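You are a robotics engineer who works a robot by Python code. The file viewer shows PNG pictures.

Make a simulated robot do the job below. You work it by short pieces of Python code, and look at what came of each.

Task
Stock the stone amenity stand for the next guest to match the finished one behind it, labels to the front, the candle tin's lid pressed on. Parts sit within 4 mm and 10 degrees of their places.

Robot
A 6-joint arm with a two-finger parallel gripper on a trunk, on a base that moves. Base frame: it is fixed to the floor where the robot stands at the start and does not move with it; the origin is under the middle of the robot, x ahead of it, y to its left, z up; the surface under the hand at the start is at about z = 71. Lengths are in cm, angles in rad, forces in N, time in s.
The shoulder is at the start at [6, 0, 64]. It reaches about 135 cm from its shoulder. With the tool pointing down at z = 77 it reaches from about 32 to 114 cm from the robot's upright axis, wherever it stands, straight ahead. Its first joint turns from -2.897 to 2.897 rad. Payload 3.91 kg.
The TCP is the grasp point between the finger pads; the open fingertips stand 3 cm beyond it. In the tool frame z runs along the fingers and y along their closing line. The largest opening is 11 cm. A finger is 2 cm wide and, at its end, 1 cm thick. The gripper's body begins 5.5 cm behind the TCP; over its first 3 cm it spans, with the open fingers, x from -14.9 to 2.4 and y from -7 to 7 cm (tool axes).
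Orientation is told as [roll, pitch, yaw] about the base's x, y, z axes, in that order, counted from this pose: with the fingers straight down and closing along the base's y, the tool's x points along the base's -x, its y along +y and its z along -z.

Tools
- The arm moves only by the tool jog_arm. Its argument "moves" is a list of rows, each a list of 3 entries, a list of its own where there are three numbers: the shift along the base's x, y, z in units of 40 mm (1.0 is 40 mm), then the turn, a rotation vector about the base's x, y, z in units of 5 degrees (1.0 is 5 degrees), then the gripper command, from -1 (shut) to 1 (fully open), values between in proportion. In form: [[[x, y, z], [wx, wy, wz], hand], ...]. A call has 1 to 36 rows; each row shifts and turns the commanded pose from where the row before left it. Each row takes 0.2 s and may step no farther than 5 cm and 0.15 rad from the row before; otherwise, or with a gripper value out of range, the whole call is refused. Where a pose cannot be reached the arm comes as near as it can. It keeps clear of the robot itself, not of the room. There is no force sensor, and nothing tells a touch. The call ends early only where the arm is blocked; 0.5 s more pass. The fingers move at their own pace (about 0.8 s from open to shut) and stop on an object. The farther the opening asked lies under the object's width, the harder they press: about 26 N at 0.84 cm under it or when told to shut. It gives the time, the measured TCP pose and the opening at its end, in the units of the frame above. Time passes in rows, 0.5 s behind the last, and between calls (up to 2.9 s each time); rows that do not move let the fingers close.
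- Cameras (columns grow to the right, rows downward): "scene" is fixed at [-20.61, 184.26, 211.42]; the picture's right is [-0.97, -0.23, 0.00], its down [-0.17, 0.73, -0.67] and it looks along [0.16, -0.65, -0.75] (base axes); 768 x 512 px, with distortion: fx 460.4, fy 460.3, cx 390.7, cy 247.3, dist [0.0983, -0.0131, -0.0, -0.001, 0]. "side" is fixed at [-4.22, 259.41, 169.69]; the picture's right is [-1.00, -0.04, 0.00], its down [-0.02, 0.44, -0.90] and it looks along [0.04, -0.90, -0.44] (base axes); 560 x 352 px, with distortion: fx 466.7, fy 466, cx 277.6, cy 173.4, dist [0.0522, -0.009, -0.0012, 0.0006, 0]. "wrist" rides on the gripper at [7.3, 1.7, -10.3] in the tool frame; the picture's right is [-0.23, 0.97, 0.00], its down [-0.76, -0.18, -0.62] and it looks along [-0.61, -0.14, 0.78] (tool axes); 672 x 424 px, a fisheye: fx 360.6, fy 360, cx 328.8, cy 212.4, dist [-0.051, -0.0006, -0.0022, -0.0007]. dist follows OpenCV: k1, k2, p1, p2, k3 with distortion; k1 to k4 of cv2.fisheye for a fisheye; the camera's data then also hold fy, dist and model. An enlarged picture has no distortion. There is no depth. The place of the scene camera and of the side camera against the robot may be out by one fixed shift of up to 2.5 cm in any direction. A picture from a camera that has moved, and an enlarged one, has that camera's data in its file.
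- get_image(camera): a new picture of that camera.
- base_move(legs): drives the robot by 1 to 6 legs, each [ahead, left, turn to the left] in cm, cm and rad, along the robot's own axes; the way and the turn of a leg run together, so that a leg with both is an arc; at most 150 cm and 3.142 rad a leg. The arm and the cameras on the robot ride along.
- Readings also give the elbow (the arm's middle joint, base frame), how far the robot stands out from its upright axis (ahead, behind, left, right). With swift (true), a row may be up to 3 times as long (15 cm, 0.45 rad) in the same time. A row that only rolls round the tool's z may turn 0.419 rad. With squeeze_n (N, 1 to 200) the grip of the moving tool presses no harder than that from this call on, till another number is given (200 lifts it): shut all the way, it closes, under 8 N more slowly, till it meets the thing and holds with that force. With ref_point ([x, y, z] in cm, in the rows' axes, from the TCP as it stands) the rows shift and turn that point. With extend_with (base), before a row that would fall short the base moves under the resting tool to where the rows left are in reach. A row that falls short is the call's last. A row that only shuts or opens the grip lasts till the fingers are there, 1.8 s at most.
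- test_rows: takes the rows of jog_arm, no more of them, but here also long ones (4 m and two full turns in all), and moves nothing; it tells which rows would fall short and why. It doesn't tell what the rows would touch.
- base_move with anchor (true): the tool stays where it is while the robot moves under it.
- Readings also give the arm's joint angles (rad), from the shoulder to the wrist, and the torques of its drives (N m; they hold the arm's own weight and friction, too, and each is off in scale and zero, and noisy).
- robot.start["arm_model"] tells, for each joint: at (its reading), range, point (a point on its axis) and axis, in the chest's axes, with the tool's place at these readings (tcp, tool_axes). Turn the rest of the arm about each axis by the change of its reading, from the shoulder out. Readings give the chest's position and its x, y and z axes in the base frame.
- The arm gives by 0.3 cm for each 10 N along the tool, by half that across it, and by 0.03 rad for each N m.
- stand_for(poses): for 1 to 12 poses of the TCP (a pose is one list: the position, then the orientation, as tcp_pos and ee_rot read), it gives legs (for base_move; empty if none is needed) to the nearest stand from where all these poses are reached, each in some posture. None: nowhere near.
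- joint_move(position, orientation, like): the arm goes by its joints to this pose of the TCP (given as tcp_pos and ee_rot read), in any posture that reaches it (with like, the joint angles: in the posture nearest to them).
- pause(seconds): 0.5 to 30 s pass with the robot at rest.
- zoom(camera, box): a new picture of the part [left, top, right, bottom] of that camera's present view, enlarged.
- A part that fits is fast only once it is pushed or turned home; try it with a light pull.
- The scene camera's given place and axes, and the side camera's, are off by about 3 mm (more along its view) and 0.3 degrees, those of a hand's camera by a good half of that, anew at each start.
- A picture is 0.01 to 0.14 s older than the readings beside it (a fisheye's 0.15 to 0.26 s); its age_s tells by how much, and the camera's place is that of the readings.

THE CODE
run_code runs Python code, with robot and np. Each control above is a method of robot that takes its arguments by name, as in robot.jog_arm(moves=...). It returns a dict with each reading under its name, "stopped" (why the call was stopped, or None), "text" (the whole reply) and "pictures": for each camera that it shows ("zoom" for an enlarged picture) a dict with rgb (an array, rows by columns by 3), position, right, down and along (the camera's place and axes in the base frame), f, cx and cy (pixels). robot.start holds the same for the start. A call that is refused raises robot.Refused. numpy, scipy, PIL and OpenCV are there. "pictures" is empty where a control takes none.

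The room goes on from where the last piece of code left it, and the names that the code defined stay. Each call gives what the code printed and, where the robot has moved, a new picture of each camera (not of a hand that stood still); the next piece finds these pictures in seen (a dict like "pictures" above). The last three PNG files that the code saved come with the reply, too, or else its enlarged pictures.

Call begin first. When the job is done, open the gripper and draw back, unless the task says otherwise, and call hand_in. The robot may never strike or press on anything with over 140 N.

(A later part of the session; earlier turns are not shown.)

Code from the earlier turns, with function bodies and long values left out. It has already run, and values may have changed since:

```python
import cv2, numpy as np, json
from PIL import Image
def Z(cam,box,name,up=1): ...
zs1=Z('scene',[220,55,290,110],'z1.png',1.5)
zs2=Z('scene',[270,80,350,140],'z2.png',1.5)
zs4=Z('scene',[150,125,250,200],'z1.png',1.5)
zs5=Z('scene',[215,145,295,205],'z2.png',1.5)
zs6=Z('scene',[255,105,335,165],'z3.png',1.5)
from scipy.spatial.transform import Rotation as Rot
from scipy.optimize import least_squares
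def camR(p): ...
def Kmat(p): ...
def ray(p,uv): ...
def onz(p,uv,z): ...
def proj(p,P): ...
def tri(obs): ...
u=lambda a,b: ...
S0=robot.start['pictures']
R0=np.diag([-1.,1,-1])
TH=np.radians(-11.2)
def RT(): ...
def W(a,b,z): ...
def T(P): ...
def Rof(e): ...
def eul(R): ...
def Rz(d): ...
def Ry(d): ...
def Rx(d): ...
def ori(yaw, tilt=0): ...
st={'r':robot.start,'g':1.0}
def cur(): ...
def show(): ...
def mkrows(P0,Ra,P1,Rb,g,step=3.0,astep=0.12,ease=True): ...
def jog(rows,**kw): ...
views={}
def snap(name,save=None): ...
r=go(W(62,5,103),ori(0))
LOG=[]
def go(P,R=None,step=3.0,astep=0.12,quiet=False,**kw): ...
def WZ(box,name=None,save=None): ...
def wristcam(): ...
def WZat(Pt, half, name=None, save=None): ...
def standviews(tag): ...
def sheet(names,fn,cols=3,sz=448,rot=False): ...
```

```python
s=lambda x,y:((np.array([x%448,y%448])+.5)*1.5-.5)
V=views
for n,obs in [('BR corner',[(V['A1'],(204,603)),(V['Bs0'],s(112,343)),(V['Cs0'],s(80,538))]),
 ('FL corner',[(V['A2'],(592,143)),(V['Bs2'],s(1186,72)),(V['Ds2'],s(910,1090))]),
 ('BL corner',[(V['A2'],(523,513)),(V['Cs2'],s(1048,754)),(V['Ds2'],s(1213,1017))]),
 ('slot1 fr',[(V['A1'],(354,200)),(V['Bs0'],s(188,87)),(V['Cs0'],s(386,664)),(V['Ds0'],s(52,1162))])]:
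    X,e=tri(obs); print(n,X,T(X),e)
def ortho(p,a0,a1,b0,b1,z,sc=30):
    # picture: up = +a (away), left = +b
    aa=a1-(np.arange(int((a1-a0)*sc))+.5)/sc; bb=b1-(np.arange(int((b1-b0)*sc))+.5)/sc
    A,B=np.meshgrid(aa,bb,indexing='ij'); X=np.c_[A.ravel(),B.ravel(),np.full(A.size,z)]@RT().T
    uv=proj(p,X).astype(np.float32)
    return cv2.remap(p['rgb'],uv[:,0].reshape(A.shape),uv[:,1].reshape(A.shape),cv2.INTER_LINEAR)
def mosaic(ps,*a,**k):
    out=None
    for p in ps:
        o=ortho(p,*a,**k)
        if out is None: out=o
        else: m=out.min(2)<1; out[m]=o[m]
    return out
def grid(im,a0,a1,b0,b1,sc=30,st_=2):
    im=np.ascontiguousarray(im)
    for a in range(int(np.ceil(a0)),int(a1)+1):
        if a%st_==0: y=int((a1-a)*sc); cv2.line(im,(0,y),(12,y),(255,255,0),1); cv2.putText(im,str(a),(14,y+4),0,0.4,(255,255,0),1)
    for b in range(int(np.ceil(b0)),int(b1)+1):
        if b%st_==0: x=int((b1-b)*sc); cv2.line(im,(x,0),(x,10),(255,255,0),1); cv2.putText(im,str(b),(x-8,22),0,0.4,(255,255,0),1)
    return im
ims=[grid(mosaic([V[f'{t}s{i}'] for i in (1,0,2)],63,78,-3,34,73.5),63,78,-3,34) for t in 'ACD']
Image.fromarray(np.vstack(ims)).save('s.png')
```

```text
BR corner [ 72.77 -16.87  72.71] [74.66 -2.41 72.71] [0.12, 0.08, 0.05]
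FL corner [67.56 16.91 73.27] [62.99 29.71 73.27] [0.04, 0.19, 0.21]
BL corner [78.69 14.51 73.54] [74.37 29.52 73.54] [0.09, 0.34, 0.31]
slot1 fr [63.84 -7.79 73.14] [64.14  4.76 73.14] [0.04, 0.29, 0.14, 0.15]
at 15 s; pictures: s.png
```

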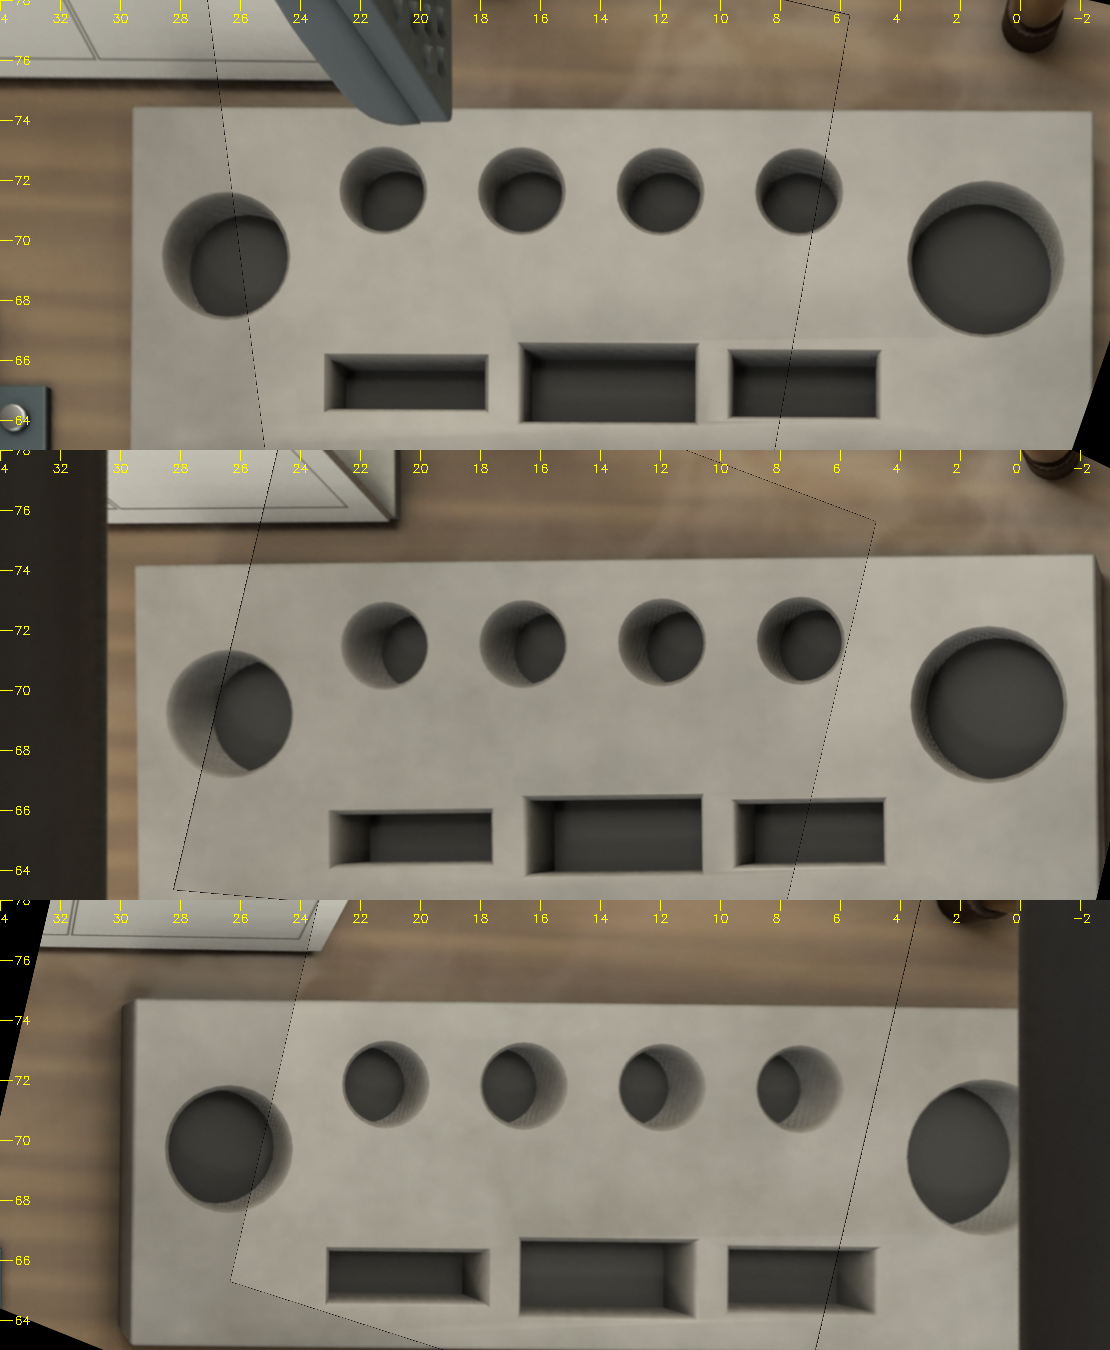

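```python
from scipy.ndimage import map_coordinates, gaussian_filter
# nominal camera mount in the tool frame, averaged over views
allv=[v for k,v in V.items() if 'cP' in v]
Cp=np.mean([v['R'].T@(v['position']-v['P']) for v in allv],0)
CR=Rot.from_matrix([v['R'].T@camR(v).T for v in allv]).mean().as_matrix()
print(Cp,CR.T)
def mkcam(p,P,R,he):
    q=dict(p); q['position']=P+R@(Cp+he[:3]); M=(R@Rot.from_rotvec(he[3:]).as_matrix()@CR).T
    q['right'],q['down'],q['along']=M; return q
def readpose(p):
    # tool pose as implied by the picture's camera data (finer rounding than ee_rot)
    R=camR(p).T@CR.T; return p['P'],R
# stand params
g0=dict(ca=68.7,cb=13.6,yaw=0.,z=73.3,hw=5.7,hl=16.0,ta=2.95,t0=-6.25,tp=4.63,tr=1.45,wa=0.8,wb=12.85,wr=2.12,na=0.75,nb=-12.45,nr=2.6,sa=-3.45,
        s1=-6.37,l1=2.52,w1=1.14,s2=0.15,l2=2.95,w2=1.34,s3=6.87,l3=2.72,w3=0.95)
GK=list(g0)
def smodel(g):
    P=[];N=[]
    def circ(a,b,r,n):
        for t in np.linspace(0,2*np.pi,n,endpoint=False):
            d=np.array([np.cos(t),np.sin(t)]); P.append(np.array([a,b])+r*d); N.append(-d)
    def rect(a,b,w,l,na,nb,sg):
        for s_ in (-1,1):
            for t in np.linspace(-.8,.8,nb): P.append([a+s_*w,b+t*l]); N.append([sg*s_,0])
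            for t in np.linspace(-.7,.7,na): P.append([a+t*w,b+s_*l]); N.append([0,sg*s_])
    for i in range(4): circ(g['ta'],g['t0']+i*g['tp'],g['tr'],24)
    circ(g['wa'],g['wb'],g['wr'],32); circ(g['na'],g['nb'],g['nr'],36)
    for i in '123': rect(g['sa'],g['s'+i],g['w'+i],g['l'+i],5,10,-1)
    rect(0,0,g['hw'],g['hl'],10,24,1)
    P=np.array(P);N=np.array(N,float); M=RT()@Rz(g['yaw'])
    return np.c_[P,np.zeros(len(P))]@M.T+W(g['ca'],g['cb'],g['z']),np.c_[N,np.zeros(len(N))]@M.T
def edges(q,P,N,w,thr=1.2):
    G=gaussian_filter(q['rgb'].astype(float).mean(2),1.0); ts=np.arange(-w,w+1e-6,0.01); out=[]
    uv=proj(q,(P[:,None]+ts[None,:,None]*N[:,None]).reshape(-1,3)).reshape(len(P),len(ts),2)
    H,Wd=G.shape
    for i in range(len(P)):
        U=uv[i]
        if U.min()<2 or U[:,0].max()>Wd-3 or U[:,1].max()>H-3: continue
        pr=map_coordinates(G,[U[:,1],U[:,0]],order=1); c=q['rgb'][int(U[0,1]),int(U[0,0])].astype(float)
        if pr[0]<105 or c[0]-c[2]>25 or c[2]>c[0]+3: continue
        gr=-np.gradient(gaussian_filter(pr,1.5))
        pk=[j for j in range(2,len(gr)-2) if gr[j]>=gr[j-1] and gr[j]>gr[j+1] and gr[j]>thr]
        if pk: out.append((i,U[pk[0]]))
    return out
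tags='ABCD'
def unpack(x):
    g=dict(zip(GK,x[:len(GK)])); he=x[len(GK):len(GK)+6]; d=x[len(GK)+6:].reshape(-1,6); return g,he,d
def vcam(p,he,d):
    P,R=readpose(p); return mkcam(p,P+d[:3],Rot.from_rotvec(d[3:]).as_matrix()@R,he)
def fitstand(x,ws):
  for w in ws:
    g,he,d=unpack(x); P,N=smodel(g); E=[]
    for k,t in enumerate(tags):
        for i in range(3):
            p=V.get(f'{t}s{i}')
            if p is None: continue
            e=edges(vcam(p,he,d[k]),P,N,w)
            if e: E.append((k,p,np.array([a for a,b in e]),np.array([b for a,b in e])))
    def res(x):
        g,he,d=unpack(x); P,N=smodel(g); o=[]
        for k,p,ix,uv in E:
            q=vcam(p,he,d[k]); D=np.c_[(uv[:,0]-q['cx'])/q['f'],(uv[:,1]-q['cy'])/q['f'],np.ones(len(uv))]@camR(q)
            X=q['position']+D*((g['z']-q['position'][2])/D[:,2])[:,None]
            e=((X-P[ix])*N[ix]).sum(1)/0.03
            o.append(np.sign(e)*np.sqrt(np.log1p(e*e)))
        o+= [he[:3]/0.18,he[3:]/0.003,(d[:,:3]/0.05).ravel(),(d[:,3:]/0.003).ravel()]
        return np.concatenate(o)
    r=least_squares(res,x,x_scale=np.r_[np.full(len(GK),.1),[.1]*3,[.003]*3,([.1]*3+[.003]*3)*len(tags)],max_nfev=25); x=r.x
    print(w,len(r.fun),np.median(np.abs(r.fun)))
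  g,he,d=unpack(x); print({k:round(float(v),2) for k,v in g.items()}); print('he',he[:3],np.degrees(he[3:])); print(np.c_[d[:,:3],np.degrees(d[:,3:])])
  return x
xs=fitstand(np.r_[[g0[k] for k in GK],np.zeros(6+6*len(tags))],[0.45,0.25,0.12])
```

```text
[  7.22   1.67 -10.27] [[-0.23  0.97 -0.  ]
 [-0.76 -0.18 -0.62]
 [-0.61 -0.14  0.78]]
0.45 1891 0.35565657278600293
0.25 1909 0.3304322057730871
0.12 1920 0.32679439681204514
{'ca': 68.58, 'cb': 13.51, 'yaw': -0.02, 'z': 73.31, 'hw': 5.81, 'hl': 16.05, 'ta': 3.05, 't0': -6.22, 'tp': 4.64, 'tr': 1.45, 'wa': 0.83, 'wb': 12.93, 'wr': 2.12, 'na': 0.83, 'nb': -12.48, 'nr': 2.61, 'sa': -3.36, 's1': -6.4, 'l1': 2.48, 'w1': 1.13, 's2': 0.14, 'l2': 2.95, 'w2': 1.33, 's3': 6.89, 'l3': 2.73, 'w3': 0.93}
he [ 0.2  -0.08  0.02] [ 0.12 -0.16 -0.01]
[[ 0.03  0.06 -0.09  0.   -0.18  0.2 ]
 [-0.04 -0.18  0.24 -0.21 -0.07 -0.08]
 [-0.06  0.06 -0.01  0.    0.36 -0.69]
 [ 0.07  0.07 -0.14  0.09  0.29  0.59]]
at 15 s; pictures: none, as the robot has not moved
```

```python
GS,HE,_=unpack(xs)
def cal(p):
    P,R=readpose(p); return mkcam(p,P,R,HE)
go(W(62,8,100),ori(0),quiet=True)
go(W(66,6,102),ori(0,25)); snap('M'); WZat((100,12,86),16,'M0','m0.png')
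go(W(56,-8,98),ori(0)); snap('E'); WZat((65,-13,75),9,'E0'); WZat((77,-12,75),9,'E1'); WZat((86,-12,75),9,'E2');WZat((62,-22,80),16,'E3')
go(W(66,-8,98),ori(0)); snap('F'); WZat((65,-13,75),9,'F0'); WZat((77,-12,75),9,'F1'); WZat((86,-12,75),9,'F2')
sheet(['E0','E1','E2','F0','F1','F2'],'s.png',rot=True)
```

```text
t 20.2 tcp [ 65.84  -6.74 102.12] T [ 65.9    6.18 102.12] rot [ -0.06 -24.92   0.03] grip 11.0 stop None q [0.096, -0.14, 0.0, 1.838, -0.051, 1.009, 0.115]
   err [-0.07  0.19  0.12] [-0.04  0.08  0.  ]
t 22.1 tcp [ 53.2  -18.37  98.26] T [55.75 -7.69 98.26] rot [0.11 0.06 0.14] grip 11.0 stop None q [0.374, -0.15, 0.0, 1.887, 0.002, 1.405, -0.18]
   err [-0.18  0.35  0.26] [0.12 0.03 0.14]
t 23.6 tcp [ 63.02 -20.6   98.16] T [65.82 -7.97 98.16] rot [-0.    0.11  0.14] grip 11.0 stop None q [0.346, 0.016, 0.0, 1.716, 0.0, 1.408, -0.152]
   err [-0.17  0.07  0.16] [0.02 0.11 0.14]
at 24 s; pictures: scene, wrist, side, m0.png, s.png
```

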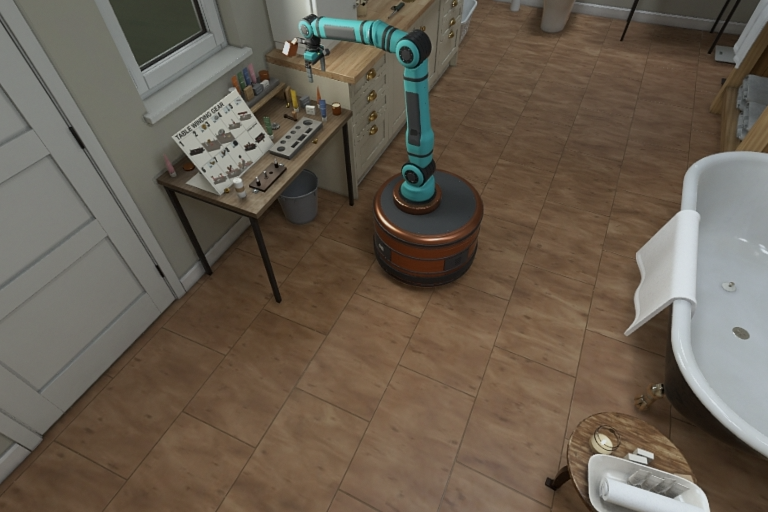

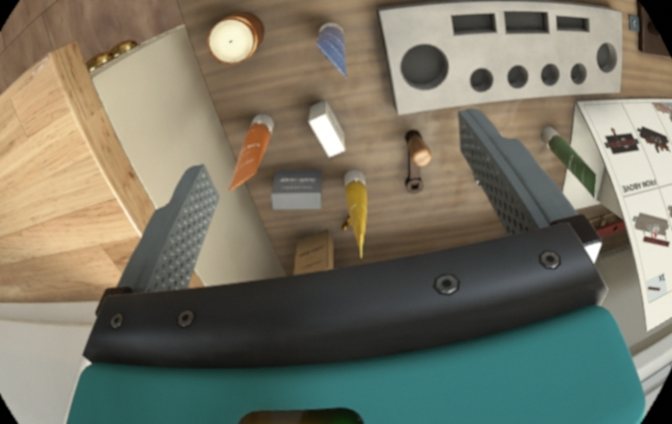

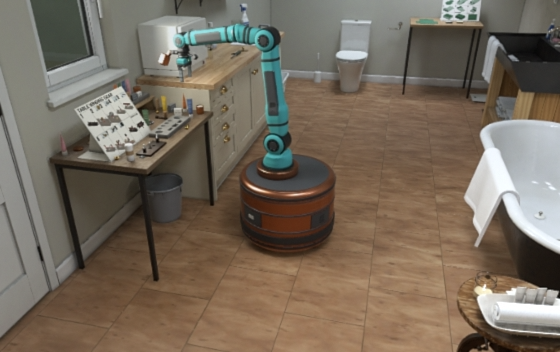

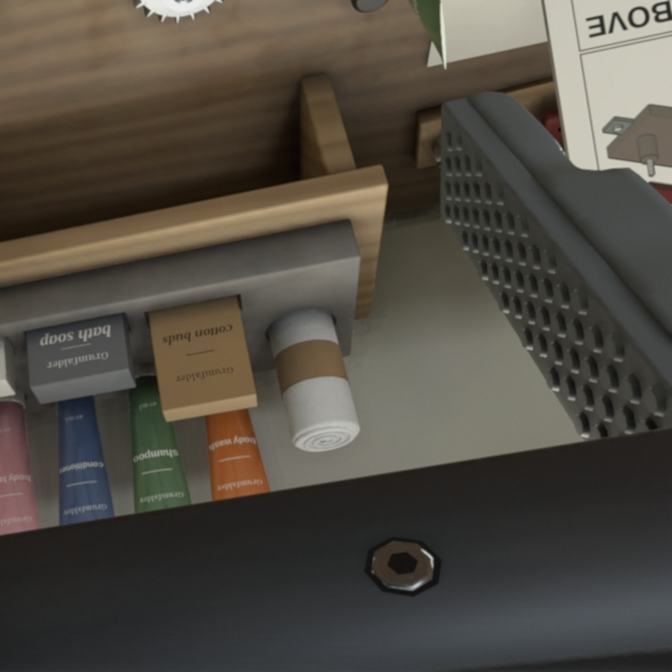

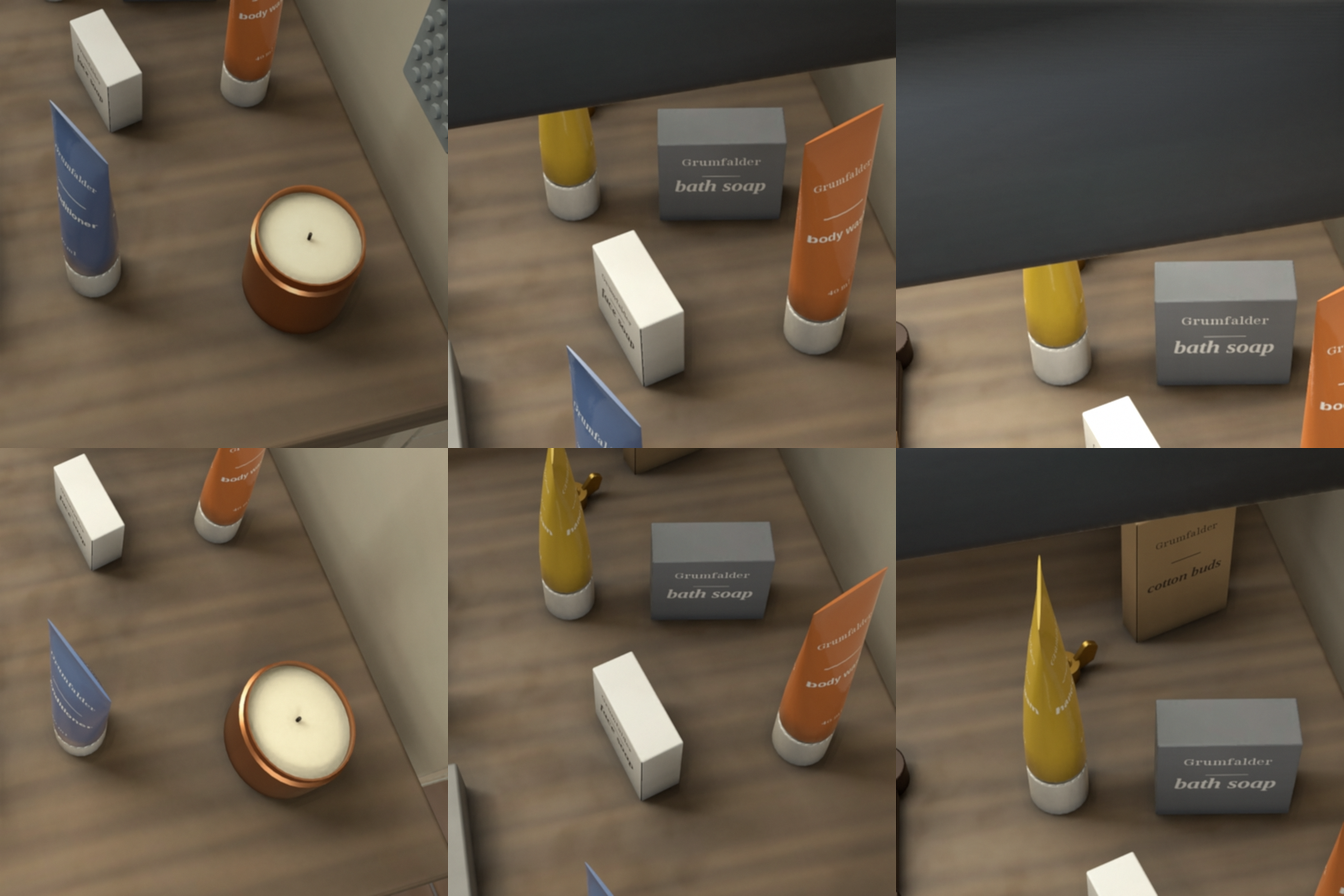

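```python
def sp(u_,v_,dz=0): return (RT()@Rz(GS['yaw']))@np.array([u_,v_,dz])+W(GS['ca'],GS['cb'],GS['z'])
g=GS
pts=[(sp(-g['hw'],g['hl']),u(498,650)),(sp(g['hw'],g['hl']),u(243,575)),(sp(g['hw'],-g['hl']),u(685,150)),(sp(-g['hw'],-g['hl']),u(921,214)),
 (sp(g['wa'],g['wb']),u(396.5,559)),(sp(g['na'],g['nb']),u(740,221)),
 (sp(g['ta'],g['t0']),u(613,287)),(sp(g['ta'],g['t0']+g['tp']),u(551,347)),(sp(g['ta'],g['t0']+2*g['tp']),u(487.5,408.5)),(sp(g['ta'],g['t0']+3*g['tp']),u(423.5,471))]
def adj(p,x):
    q=dict(p); q['position']=np.array(p['position'])+x[:3]; M=camR(p)@Rot.from_rotvec(x[3:]).as_matrix().T; q['right'],q['down'],q['along']=M; return q
f=lambda x:np.r_[(proj(adj(zs6,x),[a for a,b in pts])-np.array([b for a,b in pts])).ravel()/0.7,x[:3]/1.5,x[3:]/0.004]
r=least_squares(f,np.zeros(6)); XSC=r.x; print(XSC[:3],np.degrees(XSC[3:]),r.fun[:20])
sc=lambda p:adj(p,XSC)
sr=lambda x,y:(671-s(x,y))
C=lambda n:cal(V[n])
Z2=sc(zs2);Z6=sc(zs6);Z4=sc(zs4);Z5=sc(zs5);Z1=sc(zs1)
M_={}
def tr(n,obs):
    X,e=tri(obs); M_[n]=T(X); print(n,T(X),e); return T(X)
tr('blue top far',[(Z2,u(686,250)),(C('E0'),sr(51,100)),(C('F0'),sr(48,619)),(C('A3'),(462,428))])
tr('blue top near',[(Z2,u(773,250)),(C('E0'),sr(107,164)),(C('F0'),sr(109,699)),(C('A3'),(366,340))])
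tr('orange top L',[(C('E1'),sr(804,141)),(C('F1'),sr(816,610)),(Z2,u(668,104))])
tr('orange top R',[(C('E1'),sr(883,103)),(C('F1'),sr(886,567)),(Z2,u(679,69))])
tr('face FL',[(C('E1'),sr(592,246)),(C('F1'),sr(592,669)),(Z2,u(519,345)),(C('A3'),(572,577))])
tr('face FR',[(C('E1'),sr(634,230)),(C('F1'),sr(631,652)),(Z2,u(533,321)),(C('A3'),(535,595))])
tr('face NL',[(C('E1'),sr(639,329)),(C('F1'),sr(640,757)),(Z2,u(626,356)),(C('A3'),(505,487))])
tr('face NR',[(C('E1'),sr(684,311)),(C('F1'),sr(682,739)),(Z2,u(640,332)),(C('A3'),(467,506))])
tr('face NLb',[(C('E1'),sr(644,386)),(C('F1'),sr(642,799)),(Z2,u(637,443)),(C('A3'),(526,442))])
tr('bath NL',[(C('E2'),sr(1154,302)),(C('F2'),sr(1155,745)),(Z2,u(476,262))])
tr('bath NR',[(C('E2'),sr(1297,300)),(C('F2'),sr(1302,744)),(Z2,u(568,206))])
tr('bath FL',[(C('E2'),sr(1155,262)),(C('F2'),sr(1156,700)),(Z2,u(438,246))])
tr('bath FR',[(C('E2'),sr(1293,260)),(C('F2'),sr(1297,699)),(Z2,u(531,192))])
tr('wick',[(C('E0'),sr(310,234)),(C('F0'),sr(299,718)),(Z2,u(908,312)),(C('A3'),(196,283))])
tr('buds NLb',[(C('F2'),sr(1138,642)),(Z2,u(324,296))])
tr('yellow top far',[(C('F2'),sr(1039,555)),(Z2,u(329,124))])
tr('yellow top near',[(C('F2'),sr(1039,622)),(Z2,u(391,149))])
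Image.fromarray(V['E3']['rgb']).save('a.png'); Image.fromarray(V['F']['rgb']).resize((1344,848),Image.LANCZOS).save('b.png')
```

```text
[-3.06  0.03  1.53] [ 0.1  -0.06 -0.16] [-0.24 -0.91  0.   -2.56 -2.2  -1.05  2.03  0.03  0.13  1.06  0.08 -0.11 -0.12  0.44  0.14  0.7   0.44  0.89 -0.23  1.54]
blue top far [66.2  -6.95 82.91] [0.03, 0.12, 0.17, 0.12]
blue top near [63.11 -8.46 82.87] [0.05, 0.13, 0.25, 0.16]
orange top L [ 72.52 -16.06  83.16] [0.16, 0.18, 0.09]
orange top R [ 73.99 -19.39  82.73] [0.07, 0.14, 0.07]
face FL [76.58 -8.94 74.8 ] [0.17, 0.19, 0.06, 0.14]
face FR [ 77.03 -10.78  74.82] [0.17, 0.19, 0.05, 0.13]
face NL [ 72.07 -10.01  74.83] [0.22, 0.36, 0.03, 0.18]
face NR [ 72.49 -11.87  74.82] [0.19, 0.32, 0.04, 0.14]
face NLb [ 72.11 -10.1   70.58] [0.2, 0.22, 0.06, 0.14]
bath NL [ 80.93 -12.58  75.63] [0.22, 0.23, 0.06]
bath NR [ 79.75 -18.12  75.6 ] [0.19, 0.21, 0.07]
bath FL [ 83.18 -13.13  75.54] [0.17, 0.18, 0.05]
bath FR [ 81.99 -18.66  75.5 ] [0.12, 0.19, 0.09]
wick [ 62.   -16.69  75.77] [0.17, 0.23, 0.08, 0.2]
buds NLb [ 90.44 -14.04  70.93] [0.07, 0.07]
yellow top far [84.7  -9.12 83.07] [0.07, 0.07]
yellow top near [81.45 -8.6  83.06] [0.18, 0.18]
at 24 s; pictures: a.png, b.png
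```

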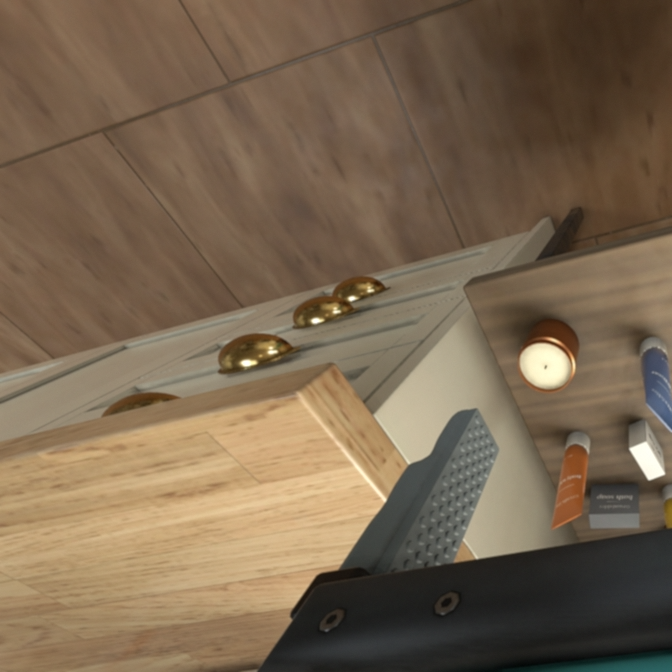

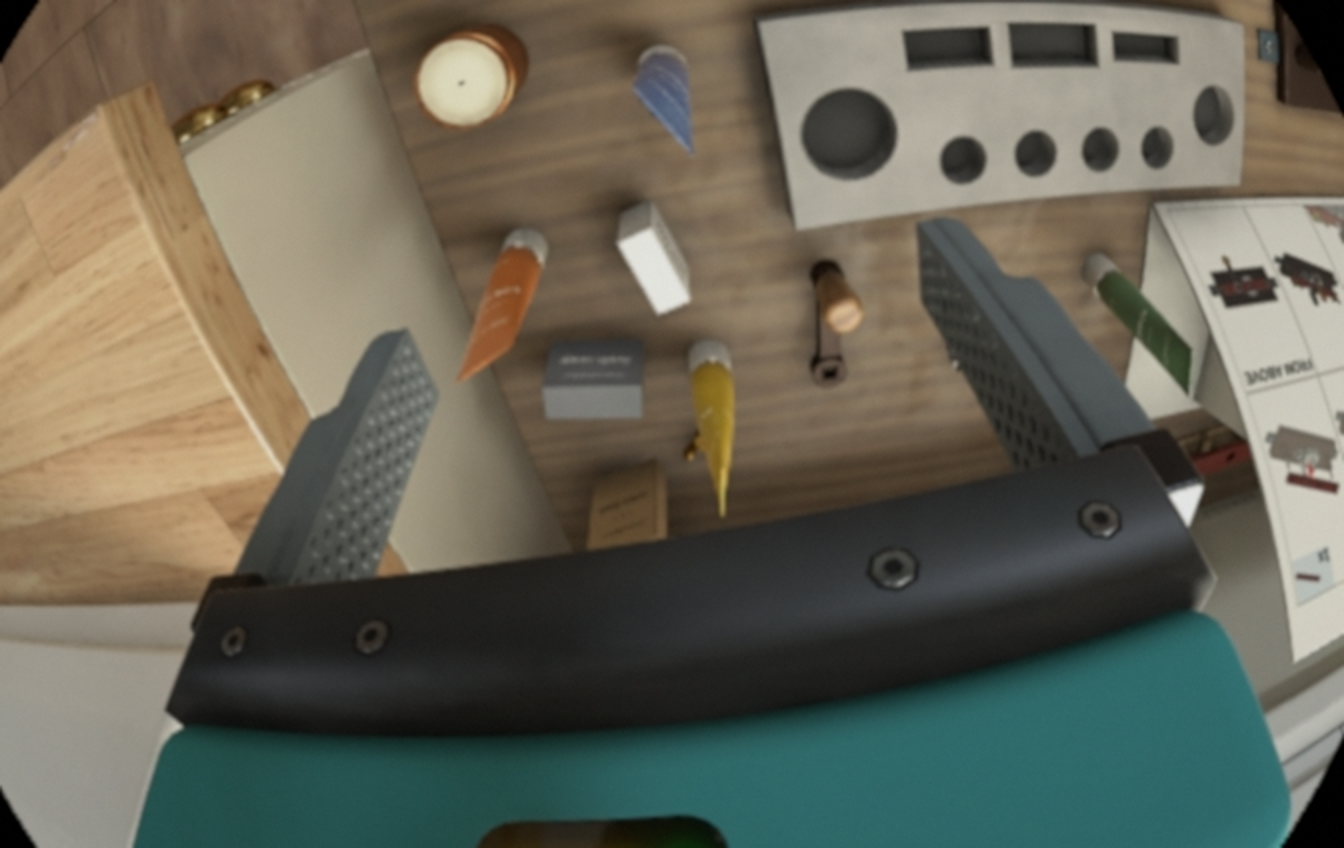

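```python
def SZ(cam,Pt,half,save=None,up=1.5):
    p=sc(S0['scene']) if cam=='scene' else sd(S0['side']); X=W(*Pt); uv=proj(p,X)[0]; h=half/((X-p['position'])@p['along'])*p['f']
    q=robot.zoom(camera=cam,box=[int(uv[0]-1.5*h),int(uv[1]-h),int(uv[0]+1.5*h),int(uv[1]+h)])['pictures']['zoom']
    if save:
        im=Image.fromarray(q['rgb']); im.resize((int(im.width*up),int(im.height*up)),Image.LANCZOS).save(save)
    return sc(q) if cam=='scene' else sd(q)
XSD=np.r_[XSC[:3],0,0,0]
sd=lambda p:adj(p,XSD)
h1=SZ('scene',(68,-8,104),20,'a.png'); h2=SZ('side',(68,-8,104),18,'b.png',2)
h3=SZ('side',(85,30,82),28,'c.png',2)
Fv=cal(V['F']); d2=lambda x,y:(np.array([x,y])+.5)/2-.5
tr('counter top corner',[(C('E3'),(297,392)),(Fv,d2(103,103))])
tr('counter bot corner',[(C('E3'),(334,363)),(Fv,d2(154,85))])
print('tbl FR',T(onz(C('E3'),(464,287),70.75)))
```

```text
counter top corner [ 55.36 -27.36  86.93] [0.15, 0.15]
counter bot corner [ 55.58 -28.16  82.31] [0.03, 0.03]
tbl FR [ 55.2  -22.41  70.75]
at 24 s; pictures: a.png, b.png, c.png
```

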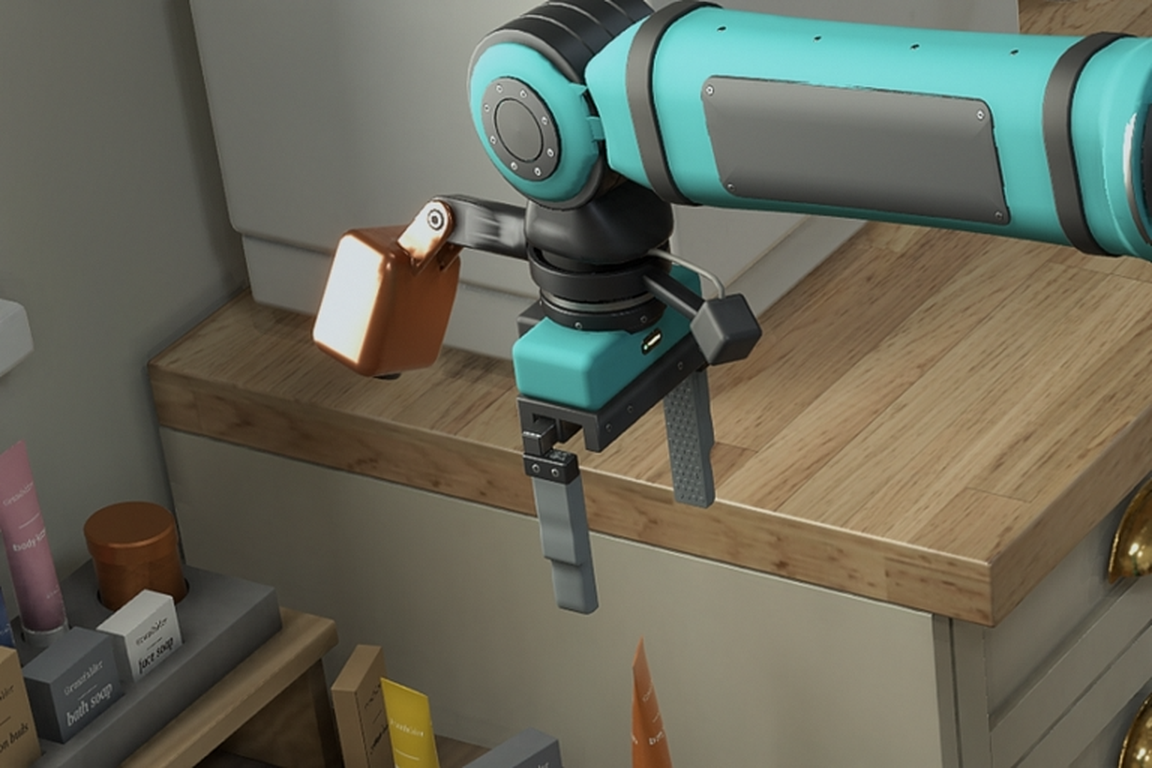

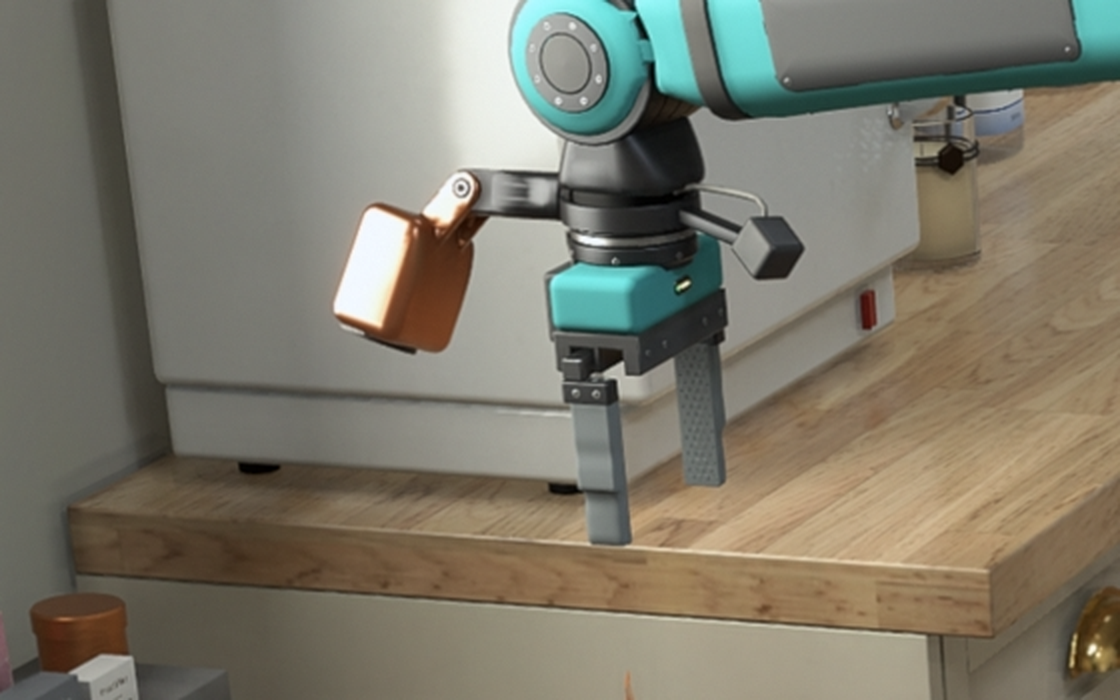

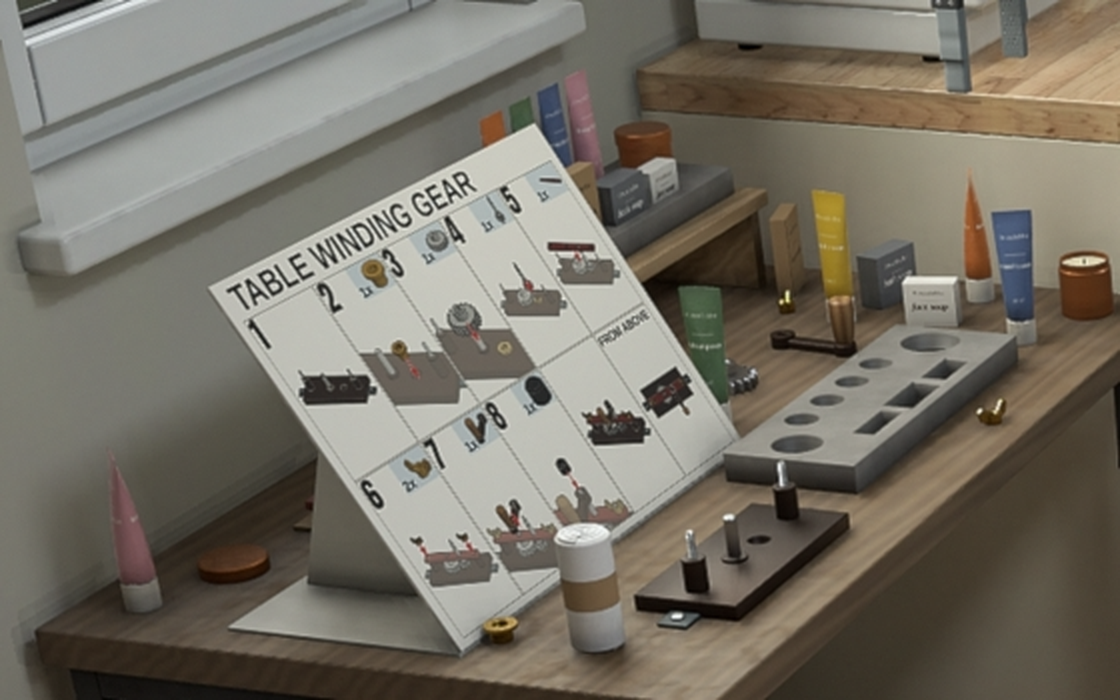

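```python
raw3=adj(h3,-XSD)
pts=[(sp(-g['hw'],g['hl']),d2(857,466)),(sp(g['hw'],g['hl']),d2(724,452)),(sp(g['hw'],-g['hl']),d2(897,324)),(sp(-g['hw'],-g['hl']),d2(1017,335)),
 (sp(g['wa'],g['wb']),d2(797,443)),(sp(g['na'],g['nb']),d2(930,342)),(W(*M_['blue top far']),d2(991,211)),(W(*M_['blue top near']),d2(1032,210)),(W(*M_['yellow top far']),d2(812,189))]
f=lambda x:np.r_[(proj(adj(raw3,x),[a for a,b in pts])-np.array([b for a,b in pts])).ravel()/0.7,(x[:3]-XSC[:3])/0.7,x[3:]/0.004]
r=least_squares(f,XSD); h2=adj(adj(h2,-XSD),r.x); XSD=r.x; h3=sd(raw3); print(XSD[:3],np.degrees(XSD[3:]),r.fun[:18])
tr('sign TL',[(Z4,u(297,132)),(h3,d2(208,288))])
tr('sign TR',[(Z1,u(308,477)),(h3,d2(532,124))])
tr('sign BL',[(Z4,u(766,716)),(h3,d2(461,656))])
tr('sign base',[(Z4,u(427,597)),(h3,d2(229,628))])
tr('pink top',[(Z4,u(217,285)),(h3,d2(111,448))])
tr('lid',[(Z4,u(460,423)),(h3,d2(234,558))])
tr('tbl BL',[(Z4,u(143,560)),(h3,d2(37,632))])
tr('towel top',[(Z5,u(351,455)),(h3,d2(583,534))])
tr('green top far',[(Z6,u(174,156)),(h3,d2(679,287))])
tr('green top near',[(Z6,u(257,167)),(h3,d2(719,288))])
tr('shelf FR',[(Z1,u(995,383)),(h3,d2(767,189))])
tr('model pink top',[(Z1,u(536,117)),(h3,d2(584,70))])
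tr('buds top a',[(Z2,u(298,81)),(h3,d2(782,203))])
tr('buds top b',[(Z2,u(330,83)),(h3,d2(795,203))])
tr('buds top c',[(Z2,u(263,140)),(h3,d2(769,219))])
tr('buds top d',[(Z2,u(297,143)),(h3,d2(782,220))])
tr('counter corner',[(h1,u(990,563)),(h2,d2(990,569))])
tr('counter back',[(h1,u(149,362)),(h2,d2(68,508))])
def handboxes(w):
    B=[((-2.4,-7,-11),(2.4,7,-5.5)),((-3.8,-3,-10.5),(-2.4,3,-6.5)),((-3.9,-3.9,-17),(3.9,3.9,-11)),((-4.6,-4.6,-25),(4.6,4.6,-17)),
       ((6.2,0.2,-13.3),(10,3.8,-9.4)),((3.5,0,-14.5),(8,2.5,-11)),((-14.9,-3.6,-13.5),(-7.8,3.6,-5.5)),((-10,-1.5,-15.8),(-3.5,1.5,-12.5))]
    for s_ in (-1,1):
        for t_,z0,z1,x_ in ((1,0,3,1),(1.6,-4.3,0,1.1),(2,-5.5,-4.3,1.3)):
            ys=sorted([s_*w/2,s_*(w/2+t_)]); B.append(((-x_,ys[0],z0),(x_,ys[1],z1)))
    return B
def drawboxes(q,P,R,B,fn,up):
    im=cv2.resize(q['rgb'],None,fx=up,fy=up,interpolation=cv2.INTER_CUBIC)
    for lo,hi in B:
        c=np.array([[(lo,hi)[i][0],(lo,hi)[j][1],(lo,hi)[k][2]] for i in (0,1) for j in (0,1) for k in (0,1)],float)
        uv=((proj(q,c@R.T+P)+.5)*up-.5).round().astype(int)
        for i in range(8):
            for j in (1,2,4):
                if not i&j: cv2.line(im,tuple(map(int,uv[i])),tuple(map(int,uv[i|j])),(255,255,0),1,cv2.LINE_AA)
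    Image.fromarray(im).save(fn)
drawboxes(h1,*cur(),handboxes(11),'a.png',1.5); drawboxes(h2,*cur(),handboxes(11),'b.png',2)
```

```text
[-2.38  0.52  1.37] [ 0.14 -0.09  0.24] [-0.93 -0.68 -0.42  0.32 -0.49  0.03  0.32 -0.48  0.48  0.75  0.61 -0.3   0.88  0.74 -0.25 -0.09 -0.29 -0.23]
sign TL [91.93 64.65 97.31] [0.02, 0.02]
sign TR [91.93 22.14 97.16] [0.06, 0.06]
sign BL [76.96 64.73 70.83] [0.02, 0.02]
sign base [95.88 64.81 71.05] [0.05, 0.05]
pink top [105.61  61.38  83.01] [0.16, 0.16]
lid [102.06  54.99  71.88] [0.03, 0.03]
tbl BL [109.98  67.82  70.58] [0.1, 0.1]
towel top [68.32 60.4  79.41] [0.0, 0.0]
green top far [82.98 18.43 82.95] [0.0, 0.0]
green top near [79.79 17.55 82.81] [0.04, 0.04]
shelf FR [ 94.18 -18.17  79.68] [0.0, 0.0]
model pink top [105.46  -8.26  92.89] [0.04, 0.04]
buds top a [ 92.78 -18.06  78.49] [0.05, 0.05]
buds top b [ 91.78 -18.83  78.28] [0.04, 0.04]
buds top c [ 91.71 -13.48  78.37] [0.03, 0.03]
buds top d [ 90.85 -14.5   77.97] [0.15, 0.15]
counter corner [ 55.3  -26.79  87.69] [0.01, 0.01]
counter back [111.79 -27.59  87.37] [0.05, 0.05]
at 24 s; pictures: a.png, b.png
```

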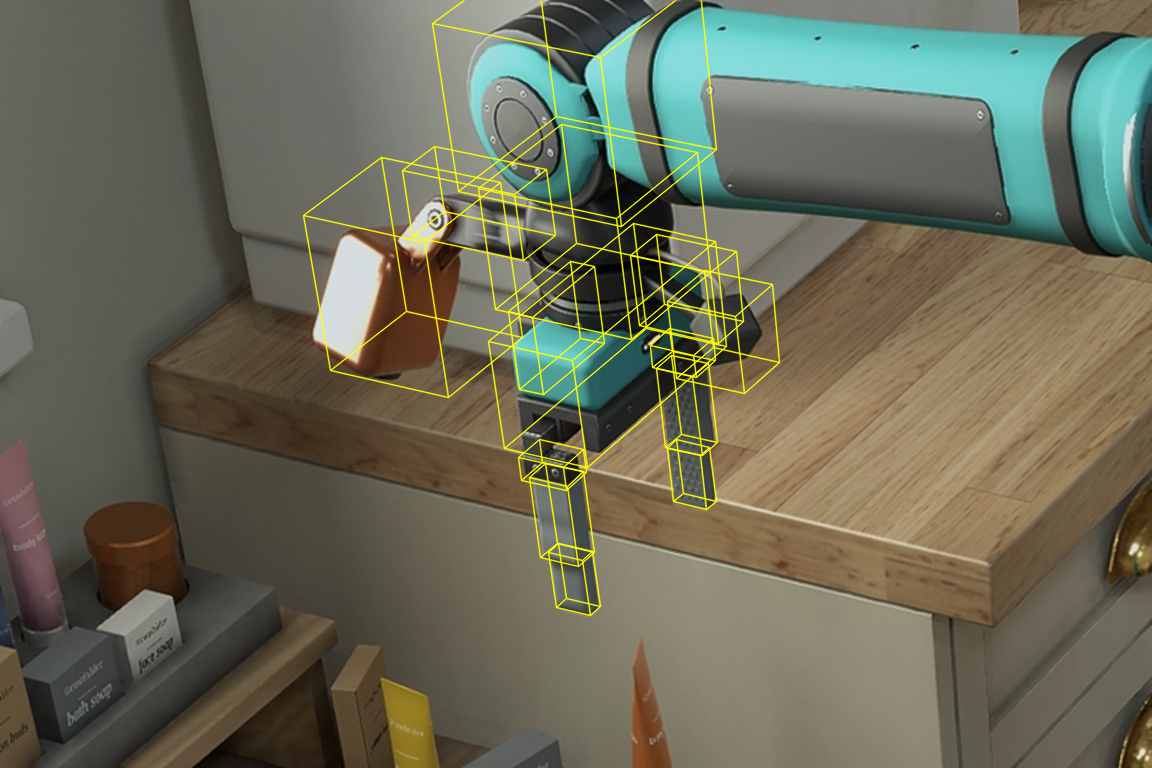

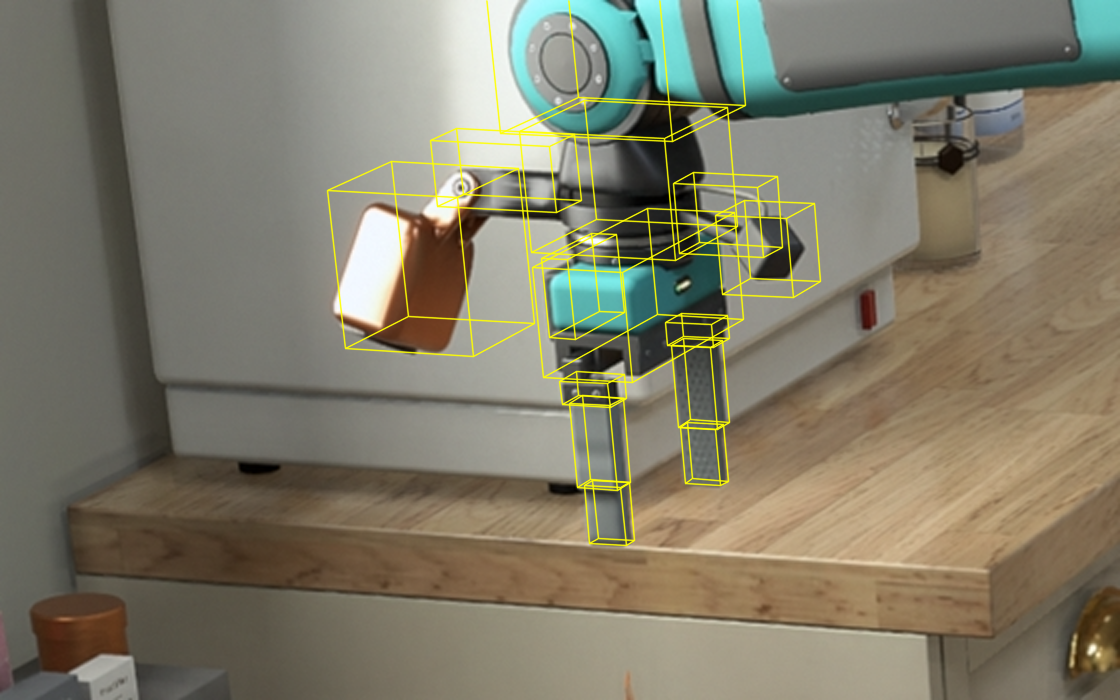

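```python
ZT=70.72; ZS=GS['z']; ZF=ZS-1.95
def boxpts(lo,hi,ds=0.4):
    ax=[np.linspace(l,h,max(2,int(np.ceil((h-l)/ds))+1)) for l,h in zip(lo,hi)]
    Gd=np.stack(np.meshgrid(*ax,indexing='ij'),-1); m=np.zeros(Gd.shape[:3],bool)
    m[[0,-1]]=True; m[:,[0,-1]]=True; m[:,:,[0,-1]]=True; return Gd[m]
_hp={}
def handpts(w):
    w=round(w,1)
    if w not in _hp:
        B=handboxes(w); body=[boxpts(*b,0.5) for i,b in enumerate(B[:8]) if i not in (3,6)]
        body.append(boxpts((-2.4,-3.6,-3.5),(2.4,3.6,3.5),0.5)@Ry(-20).T+[-11.6,0,-9.5])
        rs=np.random.RandomState(0).randn(900,3); body.append(rs/np.linalg.norm(rs,axis=1)[:,None]*6.0+[0,0,-20.5])
        _hp[w]=(np.vstack(body),np.vstack([boxpts(*b,0.3) for b in B[8:]]))
    return _hp[w]
OB={}
def obox(n,c,h,R=np.eye(3)): OB[n]=[('b',np.array(c,float),np.array(h,float),R)]
def aab(n,a0,a1,b0,b1,z0,z1): obox(n,[(a0+a1)/2,(b0+b1)/2,(z0+z1)/2],[(a1-a0)/2,(b1-b0)/2,(z1-z0)/2])
def ocyl(n,a,b,r,z0,z1): OB[n]=[('c',np.array([a,b,(z0+z1)/2]),np.array([r,(z1-z0)/2]),None)]
def otube(n,a,b,ang,z0):  # ang: crimp direction
    ocyl(n,a,b,1.25,z0,z0+5)
    for z1,z2,l,t in ((5,8,1.55,1.05),(8,10.2,1.7,0.7),(10.2,12.25,1.8,0.38)): OB[n].append(('b',np.array([a,b,z0+(z1+z2)/2]),np.array([l,t,(z2-z1)/2]),Rz(ang)))
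def sdf(o,X):
    k,c,h,R=o
    q=np.abs((X-c)@R)-h if k=='b' else np.c_[np.hypot(*(X-c)[:,:2].T),np.abs(X[:,2]-c[2])]-h
    return np.linalg.norm(np.maximum(q,0),axis=1)+np.minimum(q.max(1),0)
aab('table',55.2,110.2,-22.4,67.8,60,ZT); aab('stand',62.77,74.39,-2.54,29.56,ZT,ZS); aab('counter',55,112,-90,-26.8,82,87.8); aab('cabinet',57,112,-90,-28,0,83)
aab('appliance',78,110,-70,-31,87,120); aab('wall',111,130,-100,200,0,200); aab('sill',104.5,112,-14,62,94.5,99.5)
aab('shelf',94.1,110,-18.3,18,77.5,80); aab('mstand',96.5,108.3,-16.4,15.8,80,82.6); ocyl('mtin',103.2,-12.8,2.6,82,86.5); aab('mbox',97.8,100.3,-9.2,3,82,85.6); aab('mbuds',98,100,3.8,9.4,82,88.4)
aab('mtubes',104.2,106.8,-8.4,9.3,82,93); ocyl('mtowel',103.2,12.6,2,82,89.5)
obox('sign',[84.45,43.4,84.05],[0.3,21.35,15.25],Ry(29.5)); aab('signbase',77,96,22.1,64.8,ZT,ZT+0.4)
ocyl('crank',79,-0.5,1.1,ZT,77.3); aab('gearplate',59,68,31,55,ZT,77.5)
otube('yellow',83.07,-8.86,-9,ZT); otube('blue',64.65,-7.7,26,ZT); otube('orange',73.25,-17.72,114,ZT); otube('green',81.4,18,15.4,ZT); otube('pink',105.6,61.4,115,ZT)
obox('face',[74.54,-10.4,72.77],[2.33,.95,2.05],Rz(13.4)); obox('bath',[81.46,-15.62,73.13],[2.83,1.16,2.42],Rz(78)); obox('buds',[91.75,-16.3,74.5],[2.6,.75,3.8],Rz(103))
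ocyl('tin',62,-16.7,2.4,ZT,75.9); ocyl('towel',68.3,60.4,1.9,ZT,79.4); ocyl('lid',102.06,55,2.55,ZT,71.9)
def clear(Pt,R,w,skip=(),n=3,extra=None):
    Rt=RT().T@R; body,fing=handpts(w); Xb=body@Rt.T+Pt; Xf=fing@Rt.T+Pt; out=[]
    for k,os_ in OB.items():
        X=Xb if k in skip else np.vstack([Xb,Xf])
        out.append((round(float(min(sdf(o,X).min() for o in os_)),1),k))
    return sorted(out)[:n]
HOLE={'pink':T(sp(g['ta'],g['t0'])),'blue':T(sp(g['ta'],g['t0']+g['tp'])),'green':T(sp(g['ta'],g['t0']+2*g['tp'])),'orange':T(sp(g['ta'],g['t0']+3*g['tp'])),
      'towel':T(sp(g['wa'],g['wb'])),'tin':T(sp(g['na'],g['nb'])),'face':T(sp(g['sa'],g['s1'])),'bath':T(sp(g['sa'],g['s2'])),'buds':T(sp(g['sa'],g['s3']))}
print(HOLE)
print('orange',clear([73.25,-17.72,81.5],ori(114),5,['orange']))
print('bath',clear([81.46,-15.62,77],ori(78),4,['bath']))
print('blue',clear([64.65,-7.7,81.5],ori(26),5,['blue']))
for t in (0,10,15): print('face',t,clear([74.54,-10.4,76.4],ori(193.4,t),4,['face'],4))
for y,t in ((193,0),(193,-10),(13,20),(13,30),(13,40)): print('buds',y,t,clear(np.array([91.75,-16.3,76.6])-RT().T@ori(y,t)@[0,0,2.7],ori(y,t),6.6,['buds'],4))
print('green',clear([81.4,18,81.5],ori(195.4),4,['green']))
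print('towel',clear([68.3,60.4,79],ori(-90),6,['towel']))
```

```text
{'pink': array([71.63,  7.29, 73.31]), 'blue': array([71.63, 11.93, 73.31]), 'green': array([71.63, 16.57, 73.31]), 'orange': array([71.64, 21.21, 73.31]), 'towel': array([69.42, 26.45, 73.31]), 'tin': array([69.4 ,  1.03, 73.31]), 'face': array([65.21,  7.12, 73.31]), 'bath': array([65.22, 13.66, 73.31]), 'buds': array([65.22, 20.41, 73.31])}
orange [(3.1, 'counter'), (4.0, 'orange'), (4.1, 'appliance')]
bath [(0.9, 'orange'), (1.4, 'counter'), (2.7, 'yellow')]
blue [(4.0, 'blue'), (4.7, 'tin'), (5.4, 'stand')]
face 0 [(0.1, 'orange'), (0.6, 'blue'), (2.7, 'table'), (2.8, 'yellow')]
face 10 [(1.0, 'blue'), (1.1, 'orange'), (1.1, 'yellow'), (2.6, 'table')]
face 15 [(0.4, 'yellow'), (1.6, 'orange'), (1.7, 'blue'), (2.5, 'table')]
buds 193 0 [(1.1, 'shelf'), (2.2, 'mtin'), (3.1, 'counter'), (3.1, 'mstand')]
buds 193 -10 [(1.3, 'orange'), (1.3, 'shelf'), (2.3, 'yellow'), (2.7, 'counter')]
buds 13 20 [(1.3, 'shelf'), (1.3, 'yellow'), (2.2, 'counter'), (2.4, 'mtin')]
buds 13 30 [(1.2, 'yellow'), (1.3, 'shelf'), (1.7, 'counter'), (2.1, 'orange')]
buds 13 40 [(-0.2, 'orange'), (1.2, 'yellow'), (1.3, 'counter'), (1.3, 'shelf')]
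green [(0.9, 'sign'), (4.0, 'green'), (7.4, 'signbase')]
towel [(4.4, 'gearplate'), (5.1, 'towel'), (5.3, 'table')]
at 24 s; pictures: none, as the robot has not moved
```

```python
eP=np.mean([m-c for c,_,m,_ in LOG],0); eR=Rot.from_matrix([cR.T@mR for _,cR,_,mR in LOG]).mean()
print(eP,np.degrees(eR.as_rotvec()))
st['cP']=st['cP']+eP; st['cR']=st['cR']@eR.as_matrix(); LOG.clear()
def wid(): return st['r']['grip_width']
def pathclear(Pt,R,skip=(),w=None):
    P0=T(st['cP']); Ra=st['cR']; rv=Rot.from_matrix(R@Ra.T).as_rotvec(); n=int(max(2,np.linalg.norm(np.array(Pt)-P0)/1.0,np.linalg.norm(rv)/0.1))
    return min(clear(P0+(np.array(Pt)-P0)*s_,Rot.from_rotvec(rv*s_).as_matrix()@Ra,wid() if w is None else w,skip,1)[0] for s_ in np.linspace(0,1,n+1))
def mv(Pt,R=None,skip=(),mc=0.8,step=3.0,astep=0.12,quiet=False,**kw):
    R=st['cR'] if R is None else R; Pt=np.array(Pt,float)
    c=pathclear(Pt,R,skip)
    if c[0]<mc: raise RuntimeError(f'clearance {c}')
    if not quiet: print('clear',c)
    return go(W(*Pt),R,step,astep,quiet,**kw)
def grip(w,sq=None,hold=0):
    st['g']=float(np.clip(w/5.5-1,-1,1)); kw={} if sq is None else {'squeeze_n':sq}
    r=jog([[[0,0,0],[0,0,0],st['g']]]*(1+hold),**kw); print('grip',r['grip_width']); return r
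def here(): return T(st['cP'])
grip(4.5)
mv([73.25,-17.72,98],ori(114))
mv([73.25,-17.72,88],ori(114))
snap('o1'); p=WZat((73.25,-17.72,80),7,'o1z','a.png')
q=SZ('scene',(73.25,-17.72,81),9,'b.png')
```

```text
[-0.07  0.23  0.22] [-0.04 -0.03 -0.03]
grip 4.5
clear (4.1, 'appliance')
t 29.2 tcp [ 68.35 -31.79  98.03] T [ 73.22 -17.91  98.03] rot [  0.11  -0.17 113.99] grip 4.5 stop None q [0.471, 0.171, 0.0, 1.532, 0.002, 1.436, -2.265]
   err [-0.06 -0.18  0.03] [ 0.14  0.15 -0.01]
clear (2.8, 'orange')
t 31.2 tcp [ 68.32 -31.55  88.11] T [ 73.15 -17.68  88.11] rot [  0.11  -0.17 113.99] grip 4.5 stop None q [0.471, 0.194, 0.0, 1.688, 0.002, 1.258, -2.267]
   err [-0.09  0.06  0.11] [ 0.14  0.15 -0.01]
at 31 s; pictures: scene, wrist, side, a.png, b.png
```

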